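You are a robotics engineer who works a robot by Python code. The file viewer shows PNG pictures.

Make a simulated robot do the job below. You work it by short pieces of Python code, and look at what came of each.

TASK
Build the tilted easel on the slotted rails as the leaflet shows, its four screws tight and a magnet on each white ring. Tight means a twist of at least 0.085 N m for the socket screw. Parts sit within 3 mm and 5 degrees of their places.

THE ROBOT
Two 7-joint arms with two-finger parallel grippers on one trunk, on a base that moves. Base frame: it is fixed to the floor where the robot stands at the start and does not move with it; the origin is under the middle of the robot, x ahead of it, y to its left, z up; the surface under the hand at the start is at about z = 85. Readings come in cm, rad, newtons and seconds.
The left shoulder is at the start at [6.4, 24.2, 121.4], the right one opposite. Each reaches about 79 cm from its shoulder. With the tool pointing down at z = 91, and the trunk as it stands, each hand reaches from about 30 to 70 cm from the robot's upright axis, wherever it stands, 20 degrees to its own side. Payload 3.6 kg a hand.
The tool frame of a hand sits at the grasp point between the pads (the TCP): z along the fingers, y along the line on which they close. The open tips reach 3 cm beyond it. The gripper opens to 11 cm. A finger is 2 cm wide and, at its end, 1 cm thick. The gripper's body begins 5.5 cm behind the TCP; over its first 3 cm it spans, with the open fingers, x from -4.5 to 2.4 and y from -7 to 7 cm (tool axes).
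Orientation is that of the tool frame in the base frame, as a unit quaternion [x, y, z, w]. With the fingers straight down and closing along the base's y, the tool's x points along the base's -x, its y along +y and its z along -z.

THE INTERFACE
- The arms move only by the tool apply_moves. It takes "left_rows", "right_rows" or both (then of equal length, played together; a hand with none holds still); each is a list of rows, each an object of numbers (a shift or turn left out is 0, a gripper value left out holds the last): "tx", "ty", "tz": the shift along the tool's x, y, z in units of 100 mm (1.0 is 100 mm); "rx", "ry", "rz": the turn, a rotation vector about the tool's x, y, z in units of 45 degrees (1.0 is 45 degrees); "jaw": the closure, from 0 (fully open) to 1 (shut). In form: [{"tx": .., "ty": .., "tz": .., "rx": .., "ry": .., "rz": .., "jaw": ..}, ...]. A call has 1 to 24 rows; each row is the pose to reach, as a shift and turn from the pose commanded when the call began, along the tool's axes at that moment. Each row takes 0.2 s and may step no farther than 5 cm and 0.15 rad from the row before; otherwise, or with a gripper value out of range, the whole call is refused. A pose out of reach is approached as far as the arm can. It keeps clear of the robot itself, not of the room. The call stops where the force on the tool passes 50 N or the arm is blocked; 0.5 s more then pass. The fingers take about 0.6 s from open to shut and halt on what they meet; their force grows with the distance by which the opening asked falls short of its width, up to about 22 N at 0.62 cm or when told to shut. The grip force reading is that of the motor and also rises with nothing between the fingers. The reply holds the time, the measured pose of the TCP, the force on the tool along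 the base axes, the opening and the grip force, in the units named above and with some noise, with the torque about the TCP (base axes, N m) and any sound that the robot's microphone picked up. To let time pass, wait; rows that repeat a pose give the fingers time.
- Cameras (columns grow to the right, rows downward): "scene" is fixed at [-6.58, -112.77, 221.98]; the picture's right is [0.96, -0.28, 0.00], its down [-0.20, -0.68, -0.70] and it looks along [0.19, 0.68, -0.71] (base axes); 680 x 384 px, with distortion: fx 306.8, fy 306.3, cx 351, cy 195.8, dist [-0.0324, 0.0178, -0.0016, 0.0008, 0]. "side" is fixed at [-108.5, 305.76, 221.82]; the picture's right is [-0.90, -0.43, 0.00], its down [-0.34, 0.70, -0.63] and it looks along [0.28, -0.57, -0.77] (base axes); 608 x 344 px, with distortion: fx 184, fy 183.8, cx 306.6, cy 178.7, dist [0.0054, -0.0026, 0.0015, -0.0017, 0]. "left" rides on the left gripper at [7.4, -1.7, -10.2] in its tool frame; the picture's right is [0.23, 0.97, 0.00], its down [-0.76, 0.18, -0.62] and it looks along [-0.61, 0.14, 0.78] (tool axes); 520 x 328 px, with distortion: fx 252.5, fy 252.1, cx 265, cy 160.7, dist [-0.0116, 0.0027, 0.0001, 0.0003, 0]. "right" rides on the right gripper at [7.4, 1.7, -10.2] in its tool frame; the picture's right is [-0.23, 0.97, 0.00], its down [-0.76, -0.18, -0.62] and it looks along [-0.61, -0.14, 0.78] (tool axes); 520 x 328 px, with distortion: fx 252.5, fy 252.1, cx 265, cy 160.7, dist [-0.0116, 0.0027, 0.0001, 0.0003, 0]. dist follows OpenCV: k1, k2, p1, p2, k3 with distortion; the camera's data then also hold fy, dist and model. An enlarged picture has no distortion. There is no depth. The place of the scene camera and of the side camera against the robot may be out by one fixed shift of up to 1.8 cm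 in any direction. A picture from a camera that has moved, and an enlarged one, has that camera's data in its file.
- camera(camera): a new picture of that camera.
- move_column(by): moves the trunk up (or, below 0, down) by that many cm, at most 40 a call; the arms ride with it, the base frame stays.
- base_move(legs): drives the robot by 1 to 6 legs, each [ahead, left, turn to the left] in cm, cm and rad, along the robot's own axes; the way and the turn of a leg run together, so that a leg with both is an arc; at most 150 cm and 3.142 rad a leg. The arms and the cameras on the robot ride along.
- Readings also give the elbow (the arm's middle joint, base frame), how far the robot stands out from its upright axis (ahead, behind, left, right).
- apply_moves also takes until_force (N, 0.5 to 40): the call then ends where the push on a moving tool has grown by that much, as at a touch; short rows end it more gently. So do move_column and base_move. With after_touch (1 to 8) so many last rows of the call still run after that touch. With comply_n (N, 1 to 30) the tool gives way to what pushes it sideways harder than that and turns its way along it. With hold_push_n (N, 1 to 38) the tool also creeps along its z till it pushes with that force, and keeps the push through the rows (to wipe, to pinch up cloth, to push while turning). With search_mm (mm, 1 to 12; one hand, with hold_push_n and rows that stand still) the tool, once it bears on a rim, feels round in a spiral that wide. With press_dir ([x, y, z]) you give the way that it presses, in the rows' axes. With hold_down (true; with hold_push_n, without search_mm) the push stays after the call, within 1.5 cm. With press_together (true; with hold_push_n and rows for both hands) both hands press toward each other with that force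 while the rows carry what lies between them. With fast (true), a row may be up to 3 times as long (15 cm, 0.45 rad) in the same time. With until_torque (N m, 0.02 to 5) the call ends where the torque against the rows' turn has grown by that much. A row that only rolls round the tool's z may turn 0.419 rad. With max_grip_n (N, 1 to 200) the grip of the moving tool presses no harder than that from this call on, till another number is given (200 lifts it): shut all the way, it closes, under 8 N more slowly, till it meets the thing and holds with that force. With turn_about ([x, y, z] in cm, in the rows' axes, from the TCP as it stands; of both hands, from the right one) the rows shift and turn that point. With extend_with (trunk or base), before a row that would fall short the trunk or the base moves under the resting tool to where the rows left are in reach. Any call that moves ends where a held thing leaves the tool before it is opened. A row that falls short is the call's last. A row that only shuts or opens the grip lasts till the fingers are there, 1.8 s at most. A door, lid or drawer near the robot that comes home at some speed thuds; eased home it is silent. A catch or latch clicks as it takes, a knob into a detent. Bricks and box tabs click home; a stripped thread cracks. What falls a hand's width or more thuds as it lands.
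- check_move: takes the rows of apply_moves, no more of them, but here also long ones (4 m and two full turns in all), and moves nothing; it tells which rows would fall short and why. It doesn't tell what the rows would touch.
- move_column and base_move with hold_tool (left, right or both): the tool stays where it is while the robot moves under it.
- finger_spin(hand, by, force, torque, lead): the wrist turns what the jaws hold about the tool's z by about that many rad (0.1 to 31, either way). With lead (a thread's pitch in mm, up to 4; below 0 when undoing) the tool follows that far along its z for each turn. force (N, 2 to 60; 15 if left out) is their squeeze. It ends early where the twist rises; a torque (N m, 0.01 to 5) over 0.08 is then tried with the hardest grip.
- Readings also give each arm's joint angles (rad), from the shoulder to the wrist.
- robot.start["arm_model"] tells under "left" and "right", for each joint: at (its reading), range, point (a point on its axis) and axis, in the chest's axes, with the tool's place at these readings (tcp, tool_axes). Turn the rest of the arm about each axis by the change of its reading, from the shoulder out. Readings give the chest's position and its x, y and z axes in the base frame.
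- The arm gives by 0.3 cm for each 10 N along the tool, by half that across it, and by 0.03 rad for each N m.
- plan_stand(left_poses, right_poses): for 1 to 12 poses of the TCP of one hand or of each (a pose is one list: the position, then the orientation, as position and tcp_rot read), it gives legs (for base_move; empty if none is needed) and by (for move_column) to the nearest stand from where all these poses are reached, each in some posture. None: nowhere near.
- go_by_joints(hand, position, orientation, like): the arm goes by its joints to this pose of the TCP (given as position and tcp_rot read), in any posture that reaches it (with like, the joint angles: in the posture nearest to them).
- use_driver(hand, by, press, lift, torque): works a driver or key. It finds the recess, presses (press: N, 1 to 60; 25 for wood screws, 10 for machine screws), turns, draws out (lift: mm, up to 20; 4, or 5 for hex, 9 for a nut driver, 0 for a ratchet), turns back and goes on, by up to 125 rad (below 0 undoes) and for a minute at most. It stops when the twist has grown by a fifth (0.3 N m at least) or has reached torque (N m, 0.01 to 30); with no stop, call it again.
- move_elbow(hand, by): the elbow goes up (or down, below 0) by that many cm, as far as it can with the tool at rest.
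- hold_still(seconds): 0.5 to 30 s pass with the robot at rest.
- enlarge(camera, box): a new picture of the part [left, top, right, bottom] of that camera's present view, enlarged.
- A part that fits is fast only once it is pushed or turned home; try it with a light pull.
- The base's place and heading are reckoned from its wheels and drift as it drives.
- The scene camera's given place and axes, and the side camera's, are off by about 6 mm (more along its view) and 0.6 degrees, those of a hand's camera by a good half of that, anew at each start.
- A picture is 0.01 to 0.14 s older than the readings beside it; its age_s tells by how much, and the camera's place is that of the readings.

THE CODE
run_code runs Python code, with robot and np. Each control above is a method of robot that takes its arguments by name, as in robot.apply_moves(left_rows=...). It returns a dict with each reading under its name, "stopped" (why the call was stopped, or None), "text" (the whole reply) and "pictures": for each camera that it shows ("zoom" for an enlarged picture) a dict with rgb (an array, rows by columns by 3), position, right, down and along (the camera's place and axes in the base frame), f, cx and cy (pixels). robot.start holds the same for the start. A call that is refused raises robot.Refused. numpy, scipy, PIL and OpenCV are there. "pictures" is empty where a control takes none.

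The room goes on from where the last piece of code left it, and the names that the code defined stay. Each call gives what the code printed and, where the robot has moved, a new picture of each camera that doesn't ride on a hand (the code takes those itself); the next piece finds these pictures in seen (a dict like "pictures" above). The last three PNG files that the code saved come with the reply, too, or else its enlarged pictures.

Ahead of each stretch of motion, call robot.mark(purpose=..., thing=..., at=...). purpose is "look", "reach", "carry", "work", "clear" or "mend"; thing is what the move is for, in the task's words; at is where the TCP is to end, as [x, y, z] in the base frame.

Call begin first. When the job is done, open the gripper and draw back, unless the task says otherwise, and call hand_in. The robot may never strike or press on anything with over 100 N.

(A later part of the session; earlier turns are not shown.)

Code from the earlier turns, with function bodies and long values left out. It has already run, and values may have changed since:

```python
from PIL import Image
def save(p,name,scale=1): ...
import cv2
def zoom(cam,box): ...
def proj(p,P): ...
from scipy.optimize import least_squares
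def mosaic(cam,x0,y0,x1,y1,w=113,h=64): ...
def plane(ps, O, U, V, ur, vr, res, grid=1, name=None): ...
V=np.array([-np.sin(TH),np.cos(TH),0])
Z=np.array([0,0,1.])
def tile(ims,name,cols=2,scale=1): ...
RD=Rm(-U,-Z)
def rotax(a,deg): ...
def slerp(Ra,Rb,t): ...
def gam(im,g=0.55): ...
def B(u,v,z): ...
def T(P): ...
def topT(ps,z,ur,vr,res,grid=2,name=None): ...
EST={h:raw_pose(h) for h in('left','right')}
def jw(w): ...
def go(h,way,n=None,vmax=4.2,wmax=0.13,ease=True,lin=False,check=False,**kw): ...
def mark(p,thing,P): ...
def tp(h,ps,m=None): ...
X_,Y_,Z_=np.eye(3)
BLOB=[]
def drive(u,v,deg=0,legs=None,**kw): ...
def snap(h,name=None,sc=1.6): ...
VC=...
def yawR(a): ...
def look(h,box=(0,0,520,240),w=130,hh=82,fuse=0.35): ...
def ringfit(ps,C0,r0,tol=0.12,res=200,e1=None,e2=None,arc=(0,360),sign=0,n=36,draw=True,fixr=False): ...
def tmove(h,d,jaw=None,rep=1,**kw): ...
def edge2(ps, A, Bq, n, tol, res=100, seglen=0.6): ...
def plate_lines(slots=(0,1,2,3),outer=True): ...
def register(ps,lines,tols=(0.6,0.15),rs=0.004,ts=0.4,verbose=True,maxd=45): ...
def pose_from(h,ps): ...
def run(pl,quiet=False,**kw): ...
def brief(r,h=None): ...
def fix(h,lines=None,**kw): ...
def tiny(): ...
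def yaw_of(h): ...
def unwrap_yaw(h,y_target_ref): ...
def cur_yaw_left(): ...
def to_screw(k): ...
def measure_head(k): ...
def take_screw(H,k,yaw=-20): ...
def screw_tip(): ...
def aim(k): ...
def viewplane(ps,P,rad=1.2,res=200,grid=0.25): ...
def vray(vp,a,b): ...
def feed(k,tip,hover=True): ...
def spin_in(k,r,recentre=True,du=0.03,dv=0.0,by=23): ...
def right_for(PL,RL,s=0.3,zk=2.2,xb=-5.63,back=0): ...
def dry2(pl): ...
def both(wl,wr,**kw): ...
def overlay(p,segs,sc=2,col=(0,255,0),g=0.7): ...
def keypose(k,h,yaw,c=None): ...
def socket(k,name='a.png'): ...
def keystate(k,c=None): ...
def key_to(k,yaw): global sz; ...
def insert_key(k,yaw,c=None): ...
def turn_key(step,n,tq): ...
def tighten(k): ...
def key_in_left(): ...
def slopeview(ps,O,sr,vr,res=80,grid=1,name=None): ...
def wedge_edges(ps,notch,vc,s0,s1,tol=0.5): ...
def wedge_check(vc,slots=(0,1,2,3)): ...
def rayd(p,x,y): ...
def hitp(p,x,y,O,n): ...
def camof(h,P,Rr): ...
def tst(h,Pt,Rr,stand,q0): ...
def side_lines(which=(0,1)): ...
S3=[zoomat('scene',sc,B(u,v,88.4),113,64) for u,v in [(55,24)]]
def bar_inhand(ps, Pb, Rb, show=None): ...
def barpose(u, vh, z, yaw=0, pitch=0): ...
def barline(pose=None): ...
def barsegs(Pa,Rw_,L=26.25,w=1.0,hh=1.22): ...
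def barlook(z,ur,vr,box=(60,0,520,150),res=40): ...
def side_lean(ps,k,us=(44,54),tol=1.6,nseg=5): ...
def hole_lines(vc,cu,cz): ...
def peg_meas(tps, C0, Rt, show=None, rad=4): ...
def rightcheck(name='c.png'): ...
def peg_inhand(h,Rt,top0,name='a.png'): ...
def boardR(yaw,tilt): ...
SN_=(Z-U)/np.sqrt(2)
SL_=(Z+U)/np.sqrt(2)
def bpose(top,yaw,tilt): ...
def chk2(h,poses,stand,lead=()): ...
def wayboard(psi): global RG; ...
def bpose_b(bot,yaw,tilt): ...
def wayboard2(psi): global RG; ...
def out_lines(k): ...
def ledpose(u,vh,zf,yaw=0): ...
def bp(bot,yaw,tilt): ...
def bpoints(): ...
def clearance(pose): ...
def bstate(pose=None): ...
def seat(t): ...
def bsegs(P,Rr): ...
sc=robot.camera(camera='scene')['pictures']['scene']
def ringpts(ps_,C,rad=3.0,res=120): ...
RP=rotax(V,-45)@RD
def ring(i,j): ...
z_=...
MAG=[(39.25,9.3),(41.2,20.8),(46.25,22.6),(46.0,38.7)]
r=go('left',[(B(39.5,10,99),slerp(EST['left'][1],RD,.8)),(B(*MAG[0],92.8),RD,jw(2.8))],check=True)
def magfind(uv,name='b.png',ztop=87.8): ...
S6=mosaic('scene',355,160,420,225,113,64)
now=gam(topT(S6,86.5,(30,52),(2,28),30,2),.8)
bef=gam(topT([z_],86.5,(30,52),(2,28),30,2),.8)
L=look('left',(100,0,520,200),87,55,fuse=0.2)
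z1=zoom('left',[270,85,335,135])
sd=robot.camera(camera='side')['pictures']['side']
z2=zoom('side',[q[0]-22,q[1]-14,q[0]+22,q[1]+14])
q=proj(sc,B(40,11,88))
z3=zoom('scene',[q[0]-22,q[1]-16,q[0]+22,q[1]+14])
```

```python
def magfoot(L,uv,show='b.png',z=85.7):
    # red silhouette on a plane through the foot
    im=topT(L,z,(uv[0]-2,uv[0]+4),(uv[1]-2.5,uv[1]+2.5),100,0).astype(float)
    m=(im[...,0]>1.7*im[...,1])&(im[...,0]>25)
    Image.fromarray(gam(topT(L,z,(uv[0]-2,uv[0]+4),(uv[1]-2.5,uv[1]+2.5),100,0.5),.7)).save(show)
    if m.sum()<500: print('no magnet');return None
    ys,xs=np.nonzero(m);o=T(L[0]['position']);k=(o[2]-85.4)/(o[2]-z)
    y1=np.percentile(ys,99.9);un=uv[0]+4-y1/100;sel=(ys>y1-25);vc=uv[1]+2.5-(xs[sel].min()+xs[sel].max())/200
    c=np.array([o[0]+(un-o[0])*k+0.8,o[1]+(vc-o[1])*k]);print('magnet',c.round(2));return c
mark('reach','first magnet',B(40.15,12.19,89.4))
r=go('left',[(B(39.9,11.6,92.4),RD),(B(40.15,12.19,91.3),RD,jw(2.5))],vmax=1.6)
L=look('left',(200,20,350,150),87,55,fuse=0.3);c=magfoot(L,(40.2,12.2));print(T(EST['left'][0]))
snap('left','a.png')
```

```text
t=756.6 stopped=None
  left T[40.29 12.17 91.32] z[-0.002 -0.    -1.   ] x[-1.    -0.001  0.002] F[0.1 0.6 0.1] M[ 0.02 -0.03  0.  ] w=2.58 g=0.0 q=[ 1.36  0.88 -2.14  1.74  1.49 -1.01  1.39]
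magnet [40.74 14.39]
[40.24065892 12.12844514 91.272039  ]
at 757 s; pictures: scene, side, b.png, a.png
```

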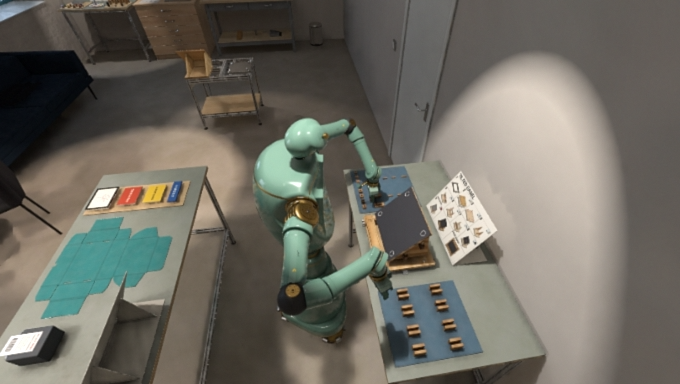

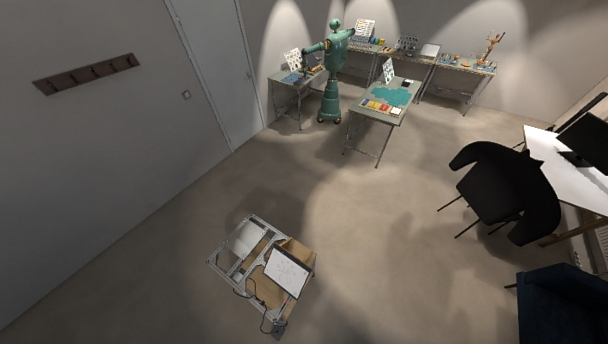

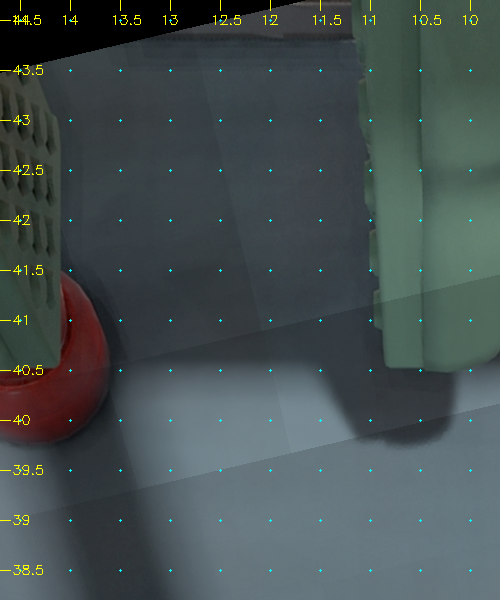

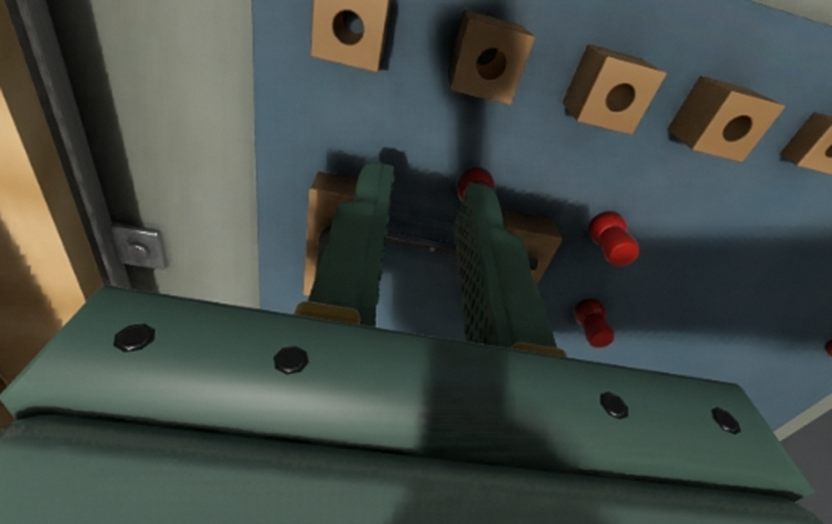

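```python
q=proj(sd,B(40,12,88));z2=zoom('side',[q[0]-14,q[1]-9,q[0]+14,q[1]+9]);save(z2,'b.png',1.5)
L=look('left',(150,0,450,200),87,55,fuse=0.2)
Image.fromarray(gam(topT(L,85.7,(36,48),(8,24),65,1),.6)).save('a.png')
print(r['text'][:400])
```

```text
time_s: 756.6
left_position: [41.42, 7.11, 91.32]
left_tcp_rot: [0.058, 0.998, 0.0, -0.001]
left_wrist_force: [0.2, 0.6, 0.1]
left_torque: [0.02, -0.03, 0.0]
left_grip_width: 2.58
left_grasp_force: 0.0
left_joint angles: [1.361, 0.881, -2.142, 1.735, 1.491, -1.012, 1.386]
left_elbow: [31.54, 26.46, 129.71]
right_position: [21.32, -62.46, 116.55]
right_tcp_rot: [-0.105, 0.991, -0.036, 0.081]
right_
at 757 s; pictures: b.png, a.png
```

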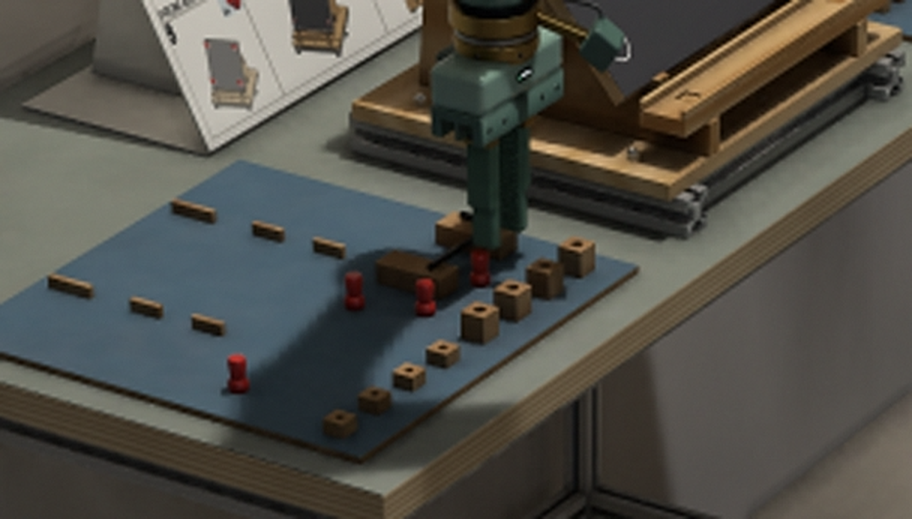

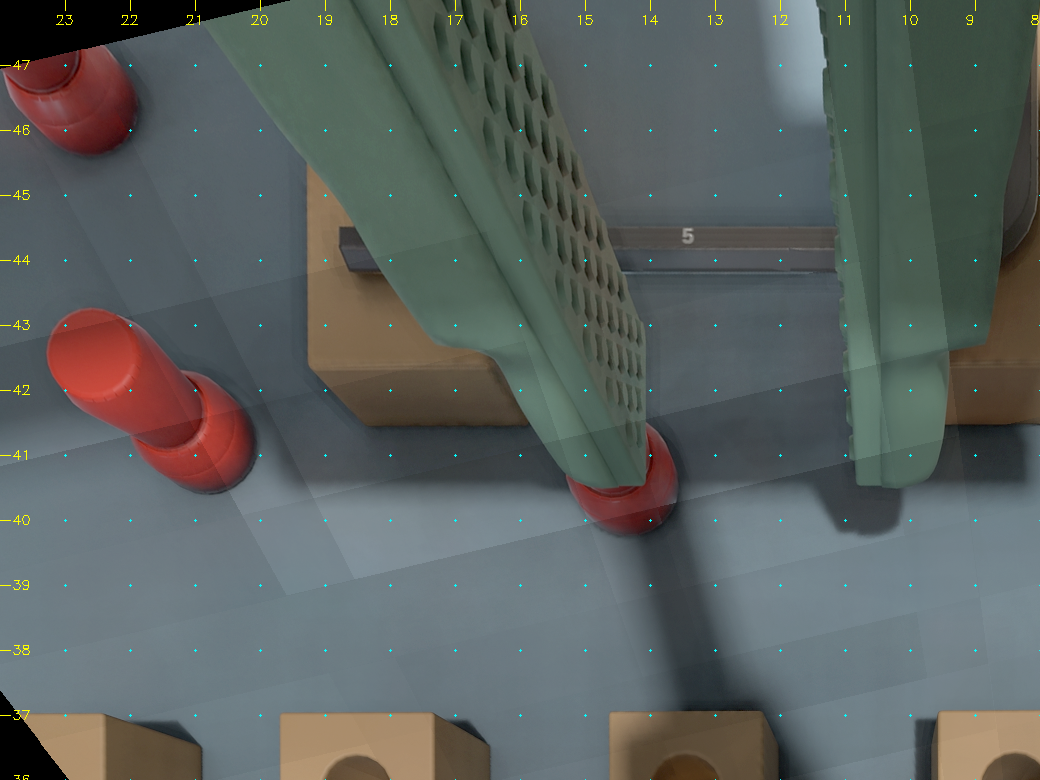

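```python
mark('mend','first magnet',B(40.3,14.45,89.4))
r=go('left',[(B(40.3,14.45,91.4),RD,jw(2.5))],vmax=1.2)
L=look('left',(200,20,350,150),87,55,fuse=0.3);c=magfoot(L,(40.7,14.45));print(T(EST['left'][0]))
snap('left','a.png')
```

```text
t=757.3 stopped=None
  left T[40.13 14.48 91.28] z[ 0.    -0.002 -1.   ] x[-1.    -0.001 -0.   ] F[ 0.5 -0.3 -0.9] M[ 0.04 -0.01  0.  ] w=2.58 g=0.0 q=[ 1.36  0.94 -2.14  1.73  1.5  -1.    1.31]
magnet [40.82 14.42]
[40.29863039 14.4867873  91.39230018]
at 757 s; pictures: scene, side, b.png, a.png
```

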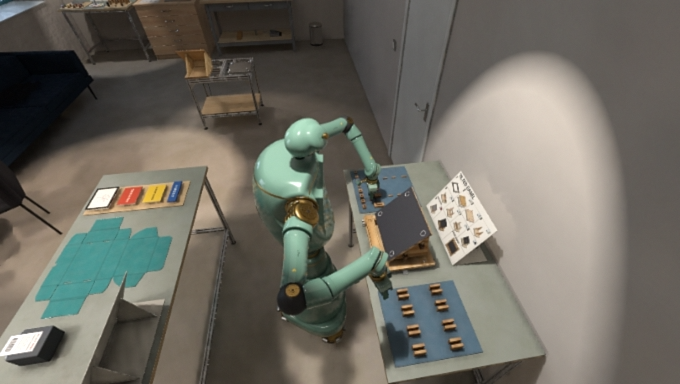

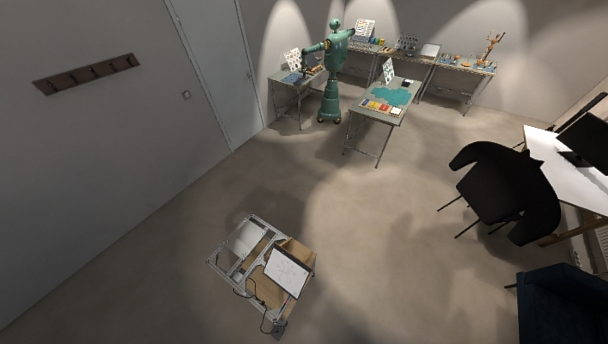

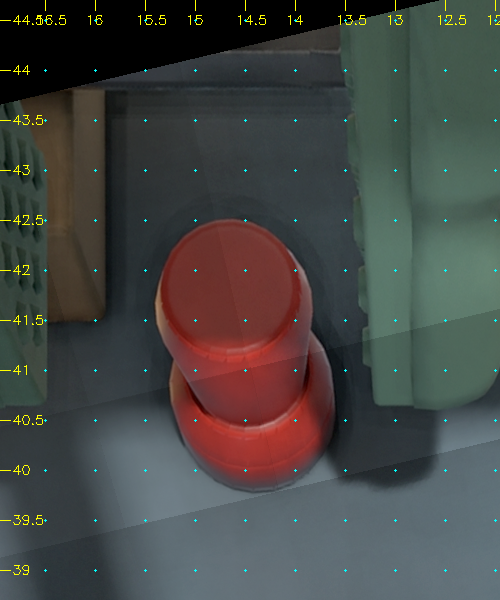

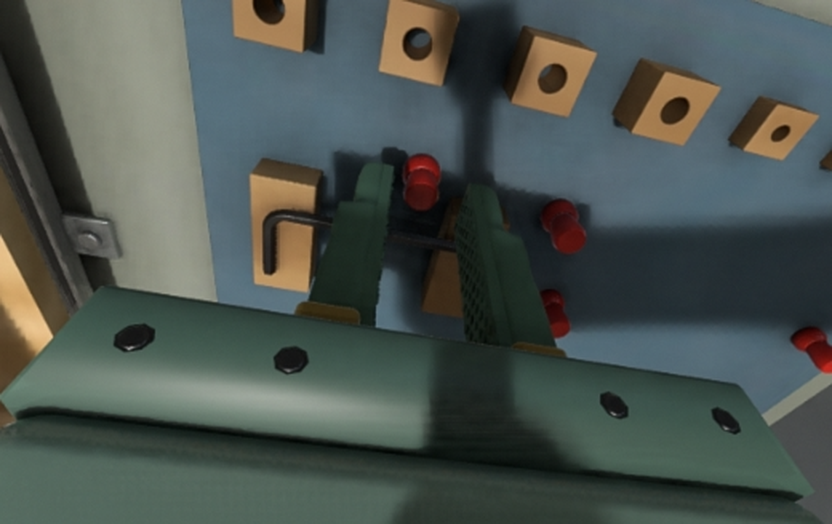

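```python
mark('reach','first magnet',B(40.33,14.42,89.4))
r=go('left',[(B(40.33,14.42,89.4),RD,jw(2.4))],vmax=0.9,until_force=4)
def maghand(name='b.png'):
    L=look('left',(200,40,340,170),87,55,fuse=0.25);t=tp('left',L)
    a=gam(plane(t,np.array([0,0,1.6]),Y_,X_,(-2,2),(-2,3.5),120,0.5),.7);b=gam(plane(t,np.array([0,0,4.0]),Y_,X_,(-2,2),(-2.5,3),120,0.5),.7)
    tile([a,b],name);return L,t
L,t=maghand();BLOB.clear()
c,d=ringfit(t,np.array([-0.35,0,1.6]),0.6,tol=0.3,e1=X_,e2=Y_);print(c,d);print(T(EST['left'][0]))
```

```text
t=758.6 stopped=None
  left T[40.22 14.64 89.46] z[-0.002 -0.002 -1.   ] x[-1.    -0.001  0.002] F[ 0.2 -0.3  0. ] M[ 0.02 -0.02 -0.02] w=2.42 g=0.0 q=[ 1.31  0.91 -2.13  1.67  1.48 -0.96  1.29]
[-0.25558506 -0.16028839  1.6       ] 1.2247090295582455
[40.33893922 14.47098709 89.4175397 ]
at 759 s; pictures: scene, side, b.png
```

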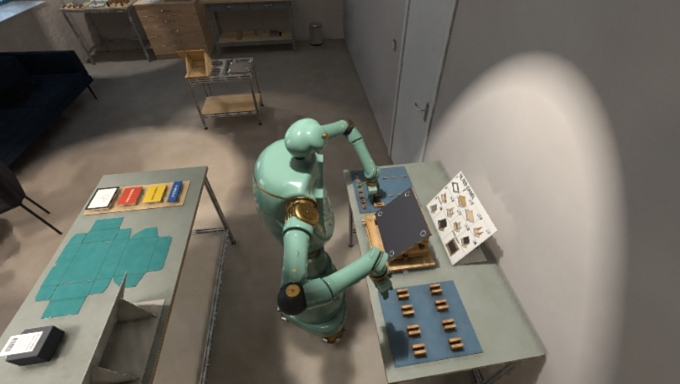

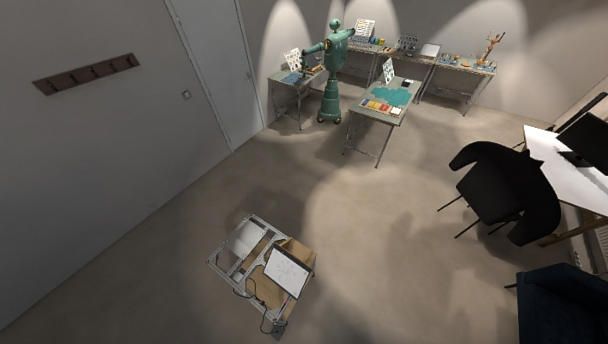

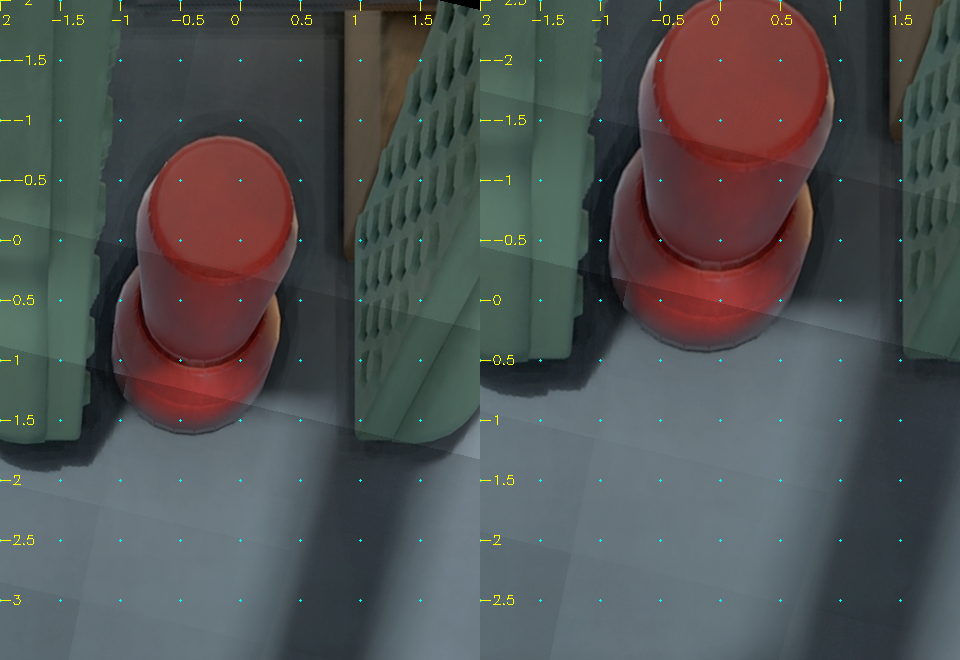

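```python
def magpose(C,gap,m=(-0.3,0,4.0)): return C+SN_*gap-RP@np.array(m,float),RP
def ringlook(C,m,name='a.png'):
    L=look('left',(190,30,350,180),87,55,fuse=0.3);P,Rr=EST['left']
    Image.fromarray(gam(plane(L,C,V,SL_,(2.5,-2.5),(3,-2.5),130,0.5),.6)).save(name)
    # white ring points -> circle
    im=plane(L,C,V,SL_,(-2.2,2.2),(-2.2,2.2),100,0).astype(float);g=im.min(2);sat=im.max(2)-g
    msk=(g>0.55*np.percentile(g[sat<35],99))&(sat<35)&(g>60);ys,xs=np.nonzero(msk);x=xs/100-2.2;y=ys/100-2.2
    s=least_squares(lambda p:np.hypot(x-p[0],y-p[1])-p[2],[0,0,1.25],loss='cauchy',f_scale=0.08)
    rr=np.hypot(x-s.x[0],y-s.x[1]);inl=np.abs(rr-s.x[2])<0.13
    s=least_squares(lambda p:np.hypot(x[inl]-p[0],y[inl]-p[1])-p[2],s.x)
    M=P+Rr@np.array(m,float)-C
    print('ring dv,ds,r',s.x.round(3),'n',inl.sum(),'| foot dv,ds,gap',np.round([M@V,M@SL_,M@SN_],3),'cam',np.round([(L[0]['position']-C)@e for e in(V,SL_,SN_)],2))
    return L,s.x,M
Pg=EST['left']
r=run({'left':[(Pg[0],Pg[1],1.0)]})
C1=ring(-1,0)
mark('carry','first magnet',magpose(C1,0)[0])
way=[(Pg[0]+Z*4,RD),(B(37.5,7,99.5),rotax(V,-20)@RD),magpose(ring(1,0)-V*2,4.2),magpose(C1+V*4,3.0),magpose(C1,1.0)]
r=go('left',way,vmax=3.8,check=True)
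L,t=maghand()
L,rg,M=ringlook(C1,(-0.3,0,4.0))
```

```text
t=759.1 stopped=None
  left T[40.24 14.62 89.49] z[-0.002 -0.002 -1.   ] x[-1.    -0.001  0.002] F[-0.6  0.1  2.3] M[-0.02  0.05  0.02] w=1.24 g=22.5 q=[ 1.31  0.91 -2.13  1.67  1.48 -0.96  1.29]
  left_mean force: [0.03, 0.17, 1.56]
t=763.6 stopped=None
  left T[ 37.21 -31.85  99.05] z[ 0.705  0.001 -0.709] x[-0.709  0.005 -0.705] F[ 0.4  0.4 -1.1] M[-0.01 -0.02  0.  ] w=1.23 g=22.0 q=[ 0.95 -0.28 -1.77  1.32  0.85 -1.99  2.48]
ring dv,ds,r [0.271 0.516 1.4  ] n 4154 | foot dv,ds,gap [ 0.034 -0.173  1.044] cam [-1.71 -7.76 14.91]
at 764 s; pictures: scene, side, b.png, a.png
```

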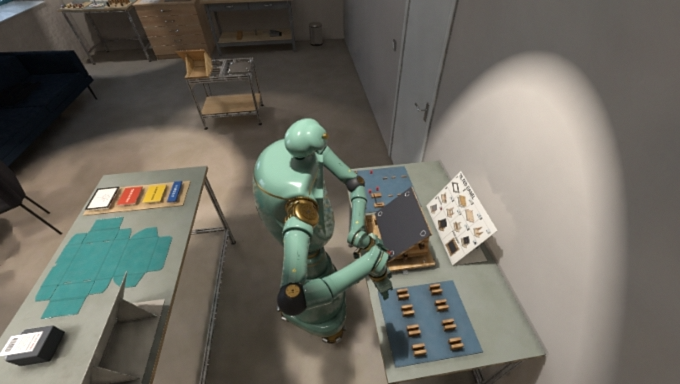

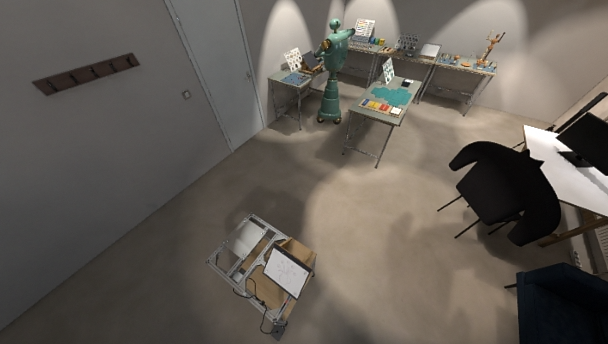

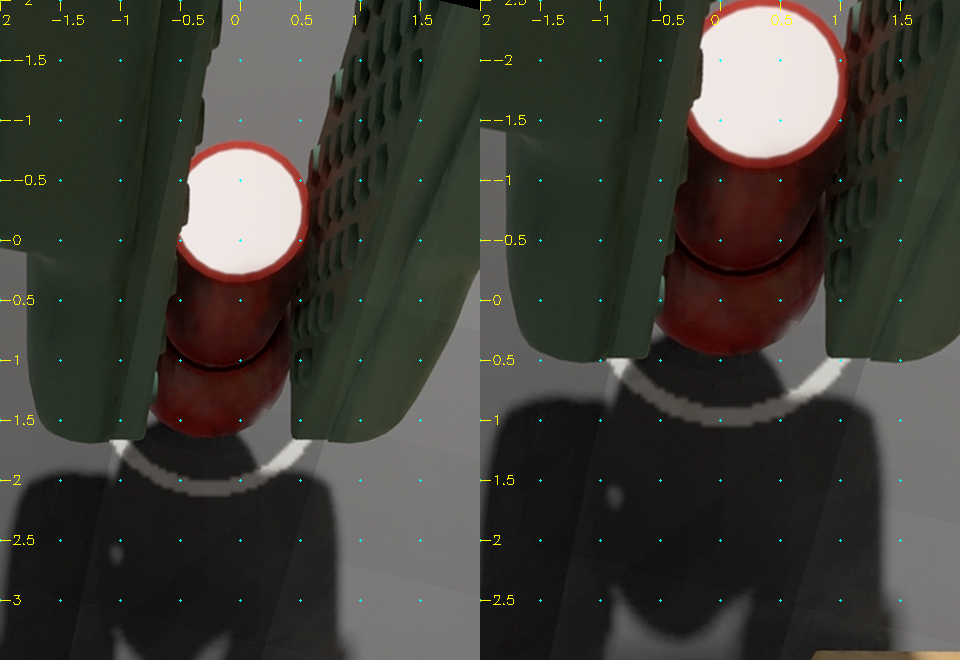

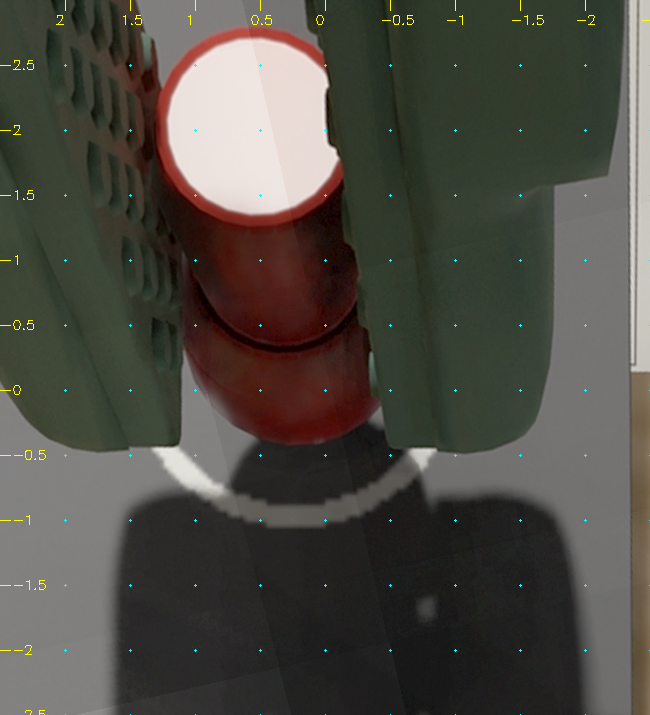

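```python
def arcfit(L,C,name='a.png',mx=-0.29):
    im=plane(L,C,V,SL_,(-2.0,2.0),(-2.0,1.0),150,0).astype(float)
    Image.fromarray(gam(plane(L,C,V,SL_,(2.5,-2.5),(2.5,-2.5),140,0.5),.6)).save(name)
    g=cv2.GaussianBlur(im.min(2).astype(np.float32),(0,0),2.5);g=np.log(g+8)
    from scipy.ndimage import map_coordinates
    th=np.radians(np.linspace(-135,-45,40));best=[]
    def score(x,y,r=1.265):
        f=lambda rr:map_coordinates(g,[(y+rr*np.sin(th)+2)*150,(x+rr*np.cos(th)+2)*150],order=1,mode='nearest')
        return np.mean(np.clip(f(r)-np.maximum(f(r-0.16),f(r+0.16)),-0.1,0.6)+0.5*np.clip(f(r-.05)+f(r+.05)-f(r-0.16)-f(r+0.16),-.2,1.2))
    xs=np.arange(-0.6,0.61,0.02);S=np.array([[score(x,y) for x in xs] for y in xs]);w=np.maximum(S-0.95*S.max(),0);y=(w.sum(1)*xs).sum()/w.sum();x=(w.sum(0)*xs).sum()/w.sum()
    P,Rr=EST['left'];M=P+Rr@np.array([mx,0,4.0])-C
    print('ring dv,ds %.2f %.2f (score %.2f)'%(x,y,S.max()),'| foot dv,ds,gap',np.round([M@V,M@SL_,M@SN_],2));return x,y,M
x,y,M=arcfit(L,C1)
C1b=C1+V*x+SL_*(y-0.03)
r=go('left',[magpose(C1b,0.65,(-0.29,0,4.0)),magpose(C1b,-0.5,(-0.29,0,4.0))],vmax=0.25,lin=True,ease=False,until_force=3)
L=look('left',(190,30,350,180),87,55,fuse=0.2)
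P,Rr=EST['left'];Cf=P+Rr@np.array([-0.29,0,4.0]);x,y,M=arcfit(L,Cf)
```

```text
ring dv,ds 0.23 0.32 (score 1.18) | foot dv,ds,gap [ 0.03 -0.18  1.04]
t=765.6 stopped=stopped in row 8 (left hand): the force on the tool changed by as much as was asked; the commanded pose now lies on the row's line, as far along as the tool got
  left T[ 38.42 -31.53  98.73] z[ 0.707  0.001 -0.707] x[-0.707  0.005 -0.707] F[ 0.4  0.5 -0.8] M[ 0.    0.   -0.02] w=1.23 g=22.1 q=[ 0.97 -0.27 -1.78  1.3   0.84 -1.94  2.46]
  stopped in row 8 (left hand): the force on the tool changed by as much as was asked; the commanded pose now lies on the row's line, as far along as the tool got
ring dv,ds -0.16 -0.04 (score 1.20) | foot dv,ds,gap [0. 0. 0.]
at 766 s; pictures: scene, side, a.png
```

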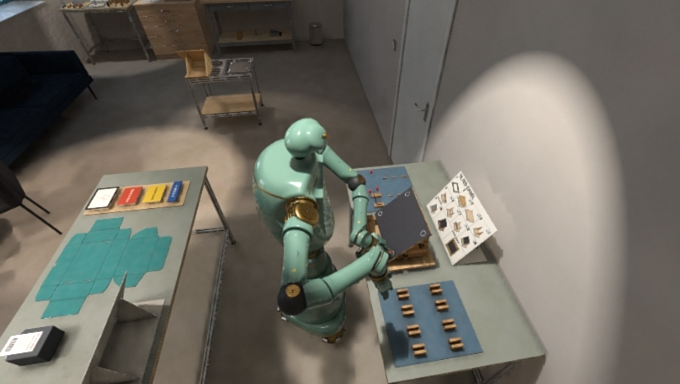

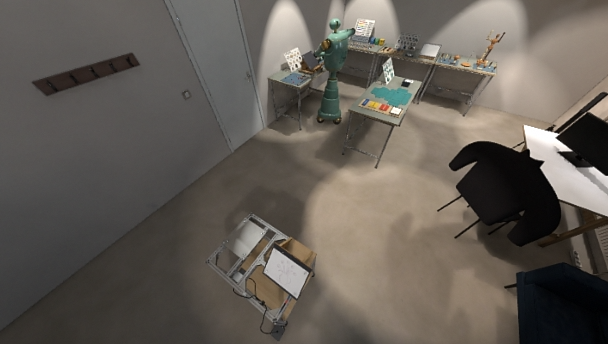

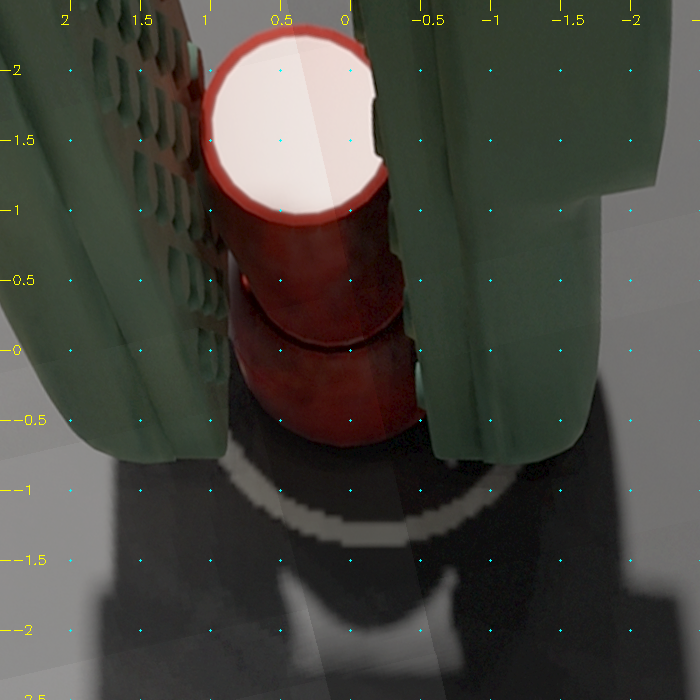

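```python
Pq,Rq_=EST['left']
r=go('left',[(Pq-V*0.19-SL_*0.12-SN_*0.05,Rq_)],vmax=0.12,lin=True,ease=False)
L=look('left',(190,30,350,180),87,55,fuse=0.2)
P,Rr=EST['left'];Cf=P+Rr@np.array([-0.29,0,3.92]);x,y,M=arcfit(L,Cf)
```

```text
t=766.3 stopped=None
  left T[ 38.36 -31.97  98.54] z[ 0.707  0.001 -0.707] x[-0.707  0.005 -0.707] F[-0.2  0.6  0.4] M[ 0.01 -0.03  0.02] w=1.23 g=22.1 q=[ 0.95 -0.28 -1.77  1.28  0.82 -1.94  2.44]
ring dv,ds 0.10 0.05 (score 1.17) | foot dv,ds,gap [ 0.    0.   -0.08]
at 766 s; pictures: scene, side, a.png
```

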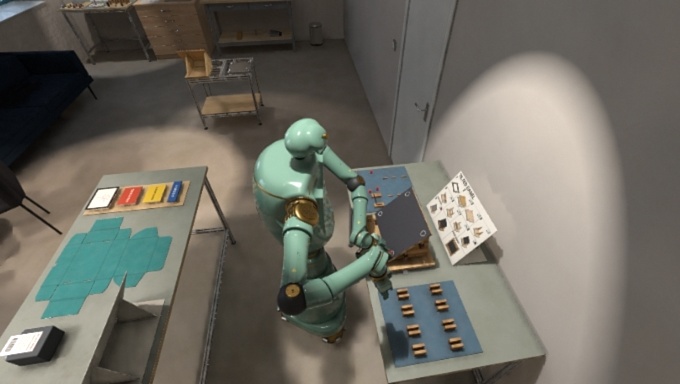

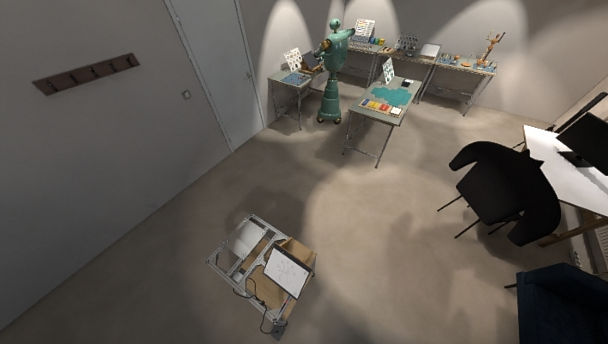

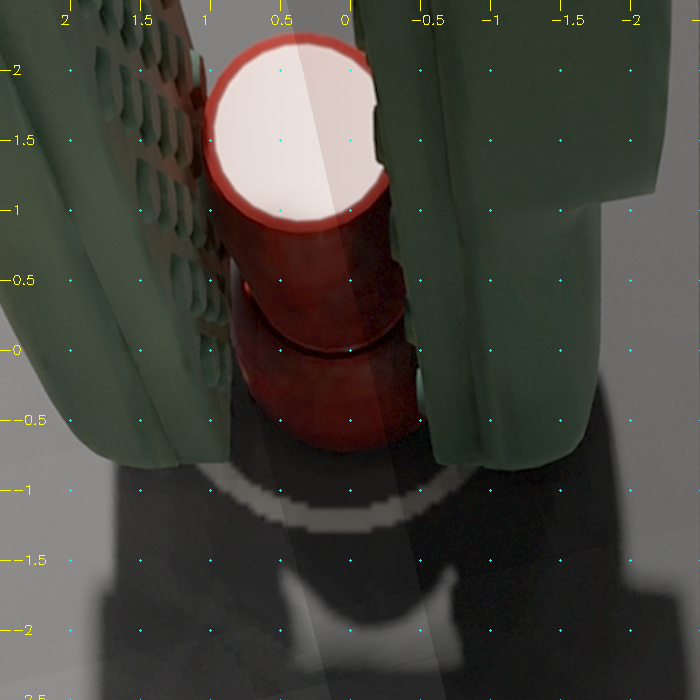

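```python
Pq,Rq_=EST['left']
mark('clear','first magnet',Pq+SN_*3.5)
r=run({'left':[(Pq,Rq_,jw(2.9))]})
L=look('left',(190,30,350,180),87,55,fuse=0);x,y,M=arcfit(L,Cf)
```

```text
t=767.1 stopped=None
  left T[ 38.38 -31.76  98.5 ] z[ 0.707 -0.004 -0.707] x[-0.707 -0.004 -0.707] F[ 0.4 -0.4  0.9] M[-0.03  0.03 -0.03] w=2.93 g=0.0 q=[ 0.95 -0.27 -1.77  1.29  0.82 -1.93  2.44]
  left_mean force: [-0.15, 0.22, -0.19]
ring dv,ds 0.03 0.10 (score 1.15) | foot dv,ds,gap [ 0.   -0.01 -0.09]
at 767 s; pictures: scene, side, a.png
```

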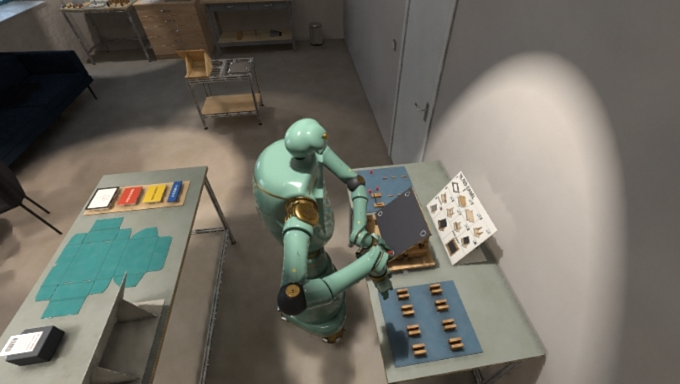

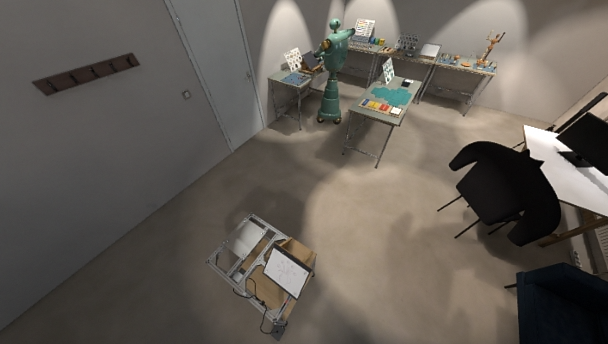

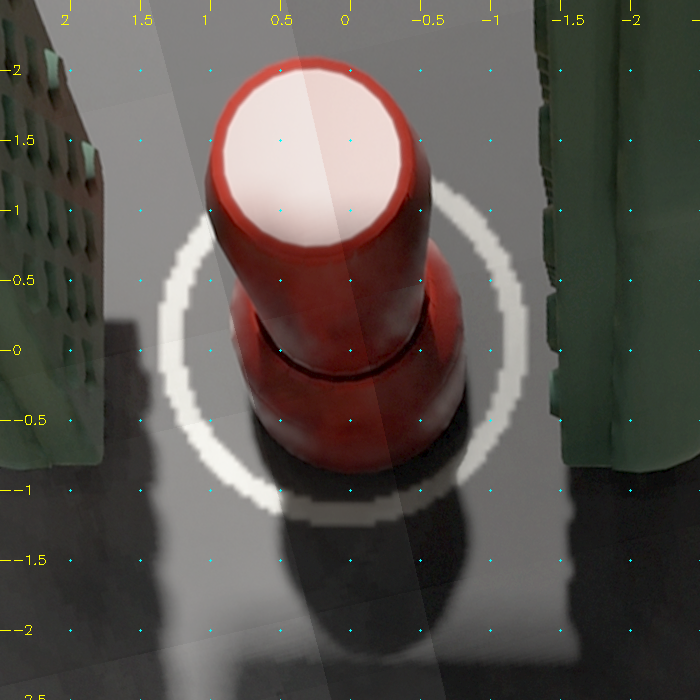

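```python
def magcheck(name='a.png',L=None):
    # after release: top face of the magnet against the ring, using the ring's size for depth
    L=L or look('left',(190,30,350,180),87,55,fuse=0);P,Rr=EST['left'];C0=P+Rr@np.array([-0.25,0,4.1]);o=L[0]['position']
    im=plane(L,C0,V,SL_,(-2.2,2.2),(-2.2,2.2),120,0).astype(float)
    red=(im[...,0]>1.35*im[...,1]);g=np.log(cv2.GaussianBlur(im.min(2).astype(np.float32),(0,0),2.0)+8)
    from scipy.ndimage import map_coordinates
    th=np.radians(np.linspace(-205,25,90))
    def sc_(p):
        f=lambda rr:map_coordinates(g,[(p[1]+rr*np.sin(th)+2.2)*120,(p[0]+rr*np.cos(th)+2.2)*120],order=1,mode='nearest');r=p[2]
        return -np.mean(np.clip(f(r-.05)+f(r+.05)+f(r)-1.5*f(r-0.15)-1.5*f(r+0.15),-.3,2))
    from scipy.optimize import minimize
    b=min(([x,y,1.24] for x in np.arange(-.6,.61,.06) for y in np.arange(-.6,.61,.06)),key=sc_);b=minimize(sc_,b,method='Nelder-Mead',options=dict(initial_simplex=np.array(b)+np.r_[np.zeros((1,3)),np.eye(3)*.03])).x
    Cr=C0+V*b[0]+SL_*b[1];k=1.25/b[2];k=1+0.5*(k-1);Cr=o+(Cr-o)*k
    BLOB.clear();ct,d=ringfit(L,Cr+SN_*2.4,0.6,tol=0.35,e1=SL_,e2=V,arc=(-100,100),fixr=True)
    ct2,d2=ringfit(L,ct,0.6,tol=0.08,e1=SL_,e2=V)
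    a=gam(plane(L,Cr,V,SL_,(2.2,-2.2),(2.6,-1.8),120,0.5),.6).copy();cv2.circle(a,(264,312),150,(0,255,0),1)
    for t_ in np.linspace(0,2*np.pi,50):
        for hh,rr in((2.4,.6),(0.25,.8)):
            X=Cr+SN_*hh+rr*(V*np.cos(t_)+SL_*np.sin(t_));X=o+(X-o)*((Cr-o)@SN_)/((X-o)@SN_)-Cr;cv2.circle(a,(int((2.2-X@V)*120),int((2.6-X@SL_)*120)),1,(0,255,255),-1)
    Image.fromarray(a).save(name)
    e=ct2-Cr;print('ring r %.3f depth(tool z) %.2f | magnet off centre dv %.2f ds %.2f (top d %.2f)'%(b[2],(Rr.T@(Cr-P))[2],e@V,e@SL_,d2));return e,Cr
e,Cr=magcheck('b.png',L)
mark('mend','first magnet',Pq-e)
r=run({'left':[(Pq,Rq_,1.0)]},quiet=True)
r=go('left',[(Pq-e-SN_*0.05,Rq_)],vmax=0.12,lin=True,ease=False)
L=look('left',(190,30,350,180),87,55,fuse=0)
P,Rr=EST['left'];x,y,M=arcfit(L,P+Rr@(Rq_.T@(Cr+e-Pq)))
```

```text
ring r 1.249 depth(tool z) 4.10 | magnet off centre dv -0.10 ds -0.25 (top d 1.07)
t=772.0 stopped=None
  left T[ 38.52 -32.11  98.27] z[ 0.712 -0.004 -0.702] x[-0.702  0.003 -0.712] F[-28.9   3.8  28.7] M[ 0.17 -0.08  0.14] w=1.25 g=22.4 q=[ 0.95 -0.29 -1.77  1.24  0.8  -1.88  2.41]
ring dv,ds 0.03 -0.17 (score 0.14) | foot dv,ds,gap [ 0.03  0.08 -2.29]
at 772 s; pictures: scene, side, b.png, a.png
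```

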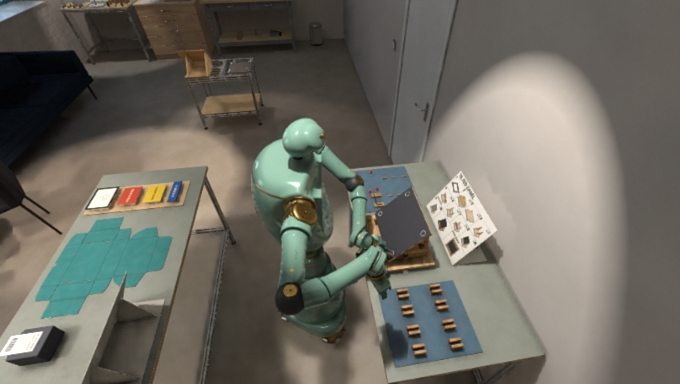

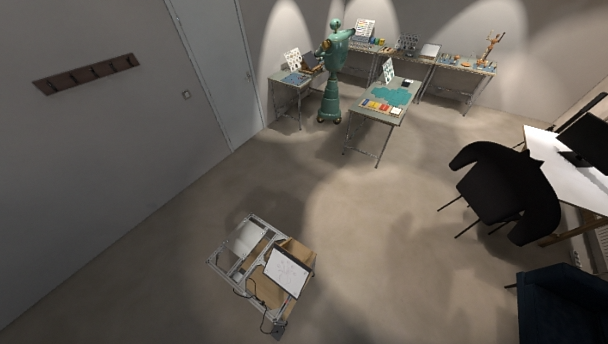

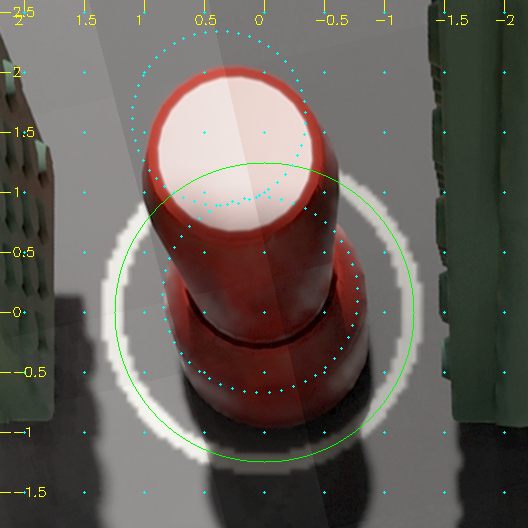

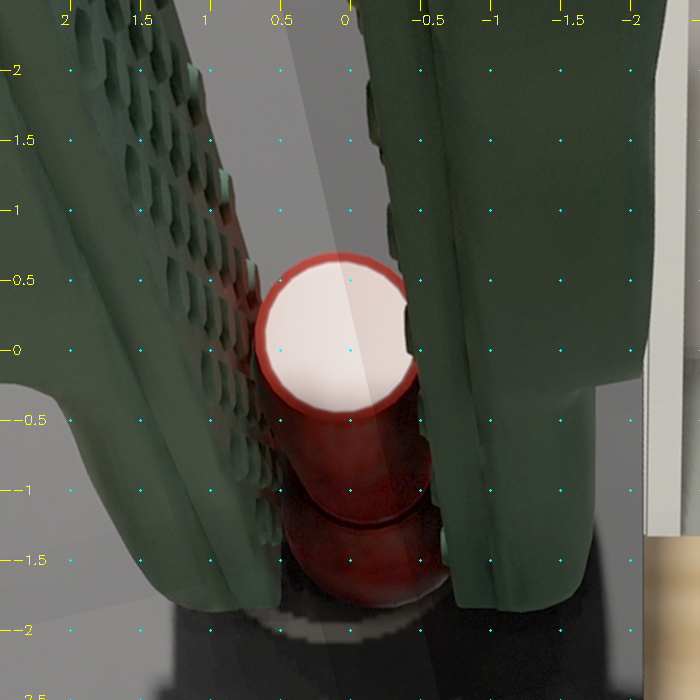

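```python
EST['left']=(Pq-e-SN_*0.05,Rq_)
ein=e-SN_*(e@SN_)
mark('mend','first magnet',Pq-ein)
r=go('left',[(Pq-ein,Rq_)],vmax=0.7,lin=True,ease=(False,True))
L=look('left',(190,30,350,180),87,55,fuse=0)
P,Rr=EST['left'];x,y,M=arcfit(L,P+Rr@np.array([-0.2,0,4.1]))
z_=zoom('scene',[360,185,445,280]);save(z_,'b.png',2.0)
```

```text
t=774.1 stopped=None
  left T[ 38.45 -31.79  98.81] z[ 0.705  0.003 -0.709] x[-0.709  0.001 -0.705] F[ 0.8  0.4 -0.2] M[-0.02  0.01 -0.01] w=1.26 g=21.9 q=[ 0.96 -0.28 -1.76  1.29  0.84 -1.95  2.44]
ring dv,ds 0.09 -0.10 (score 1.20) | foot dv,ds,gap [-0.    0.09  0.1 ]
at 774 s; pictures: scene, side, a.png, b.png
```

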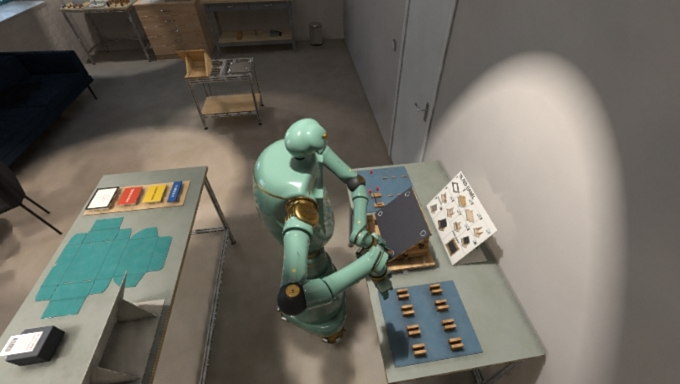

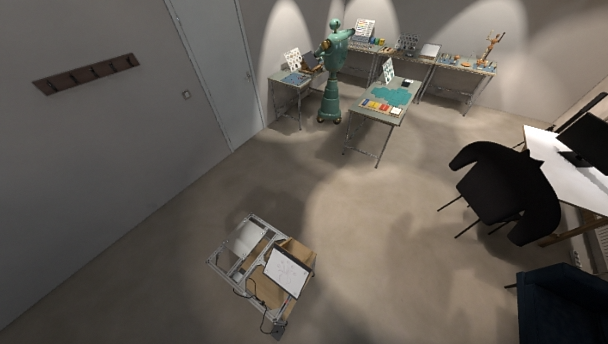

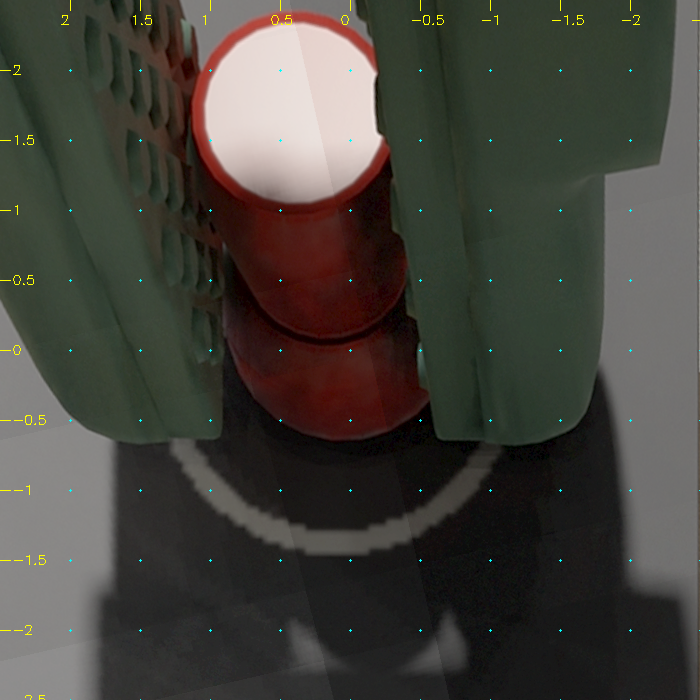

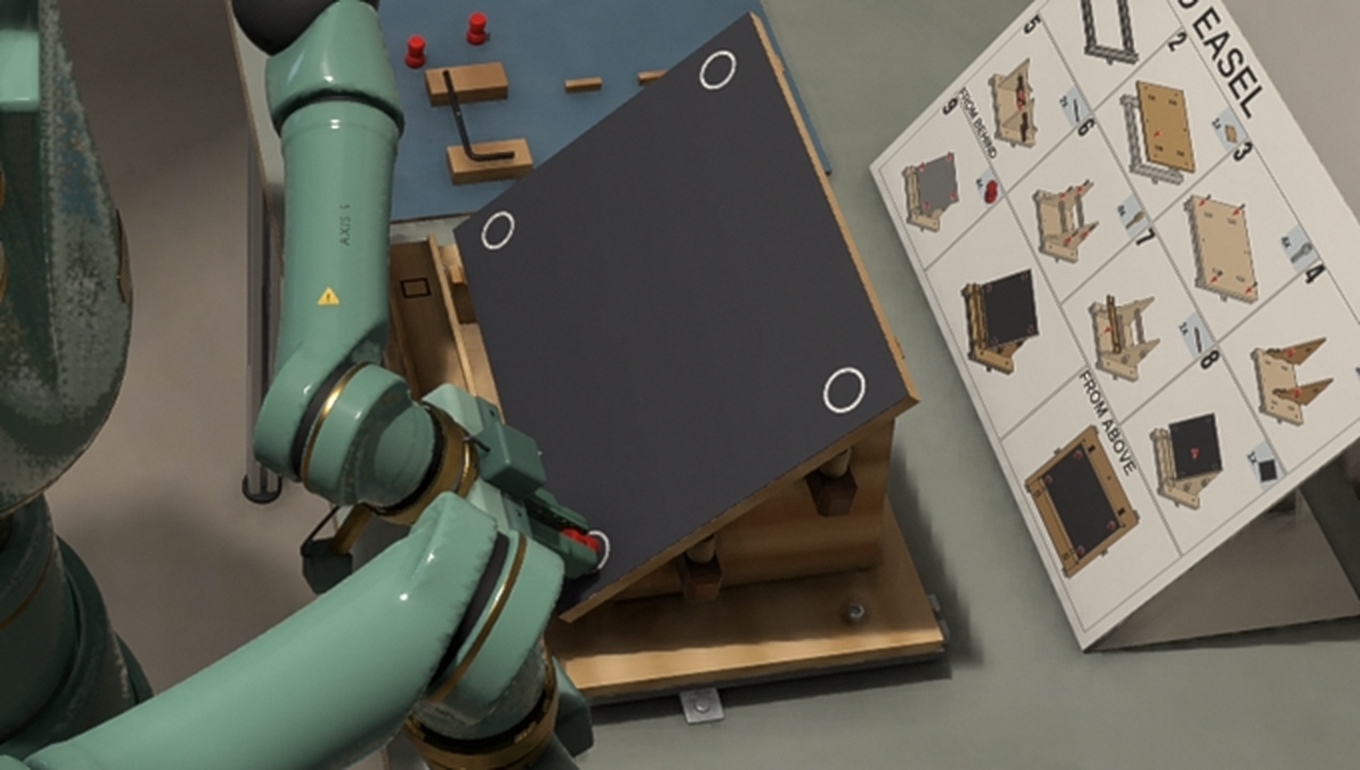

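```python
Pq,Rq_=EST['left']
r=go('left',[(Pq-SN_*0.4+V*0.04,Rq_)],vmax=0.2,lin=True,ease=False)
L=look('left',(190,30,350,180),87,55,fuse=0)
P,Rr=EST['left'];x,y,M=arcfit(L,P+Rr@np.array([-0.2,0,3.95]))
```

```text
t=775.1 stopped=None
  left T[ 38.69 -31.87  98.6 ] z[ 0.708  0.003 -0.706] x[-0.706 -0.001 -0.708] F[-2.3  0.7  4.2] M[ 0.03 -0.04  0.03] w=1.26 g=22.2 q=[ 0.96 -0.28 -1.77  1.28  0.83 -1.92  2.44]
ring dv,ds 0.11 -0.04 (score 1.20) | foot dv,ds,gap [-0.    0.09 -0.05]
at 775 s; pictures: scene, side, a.png
```

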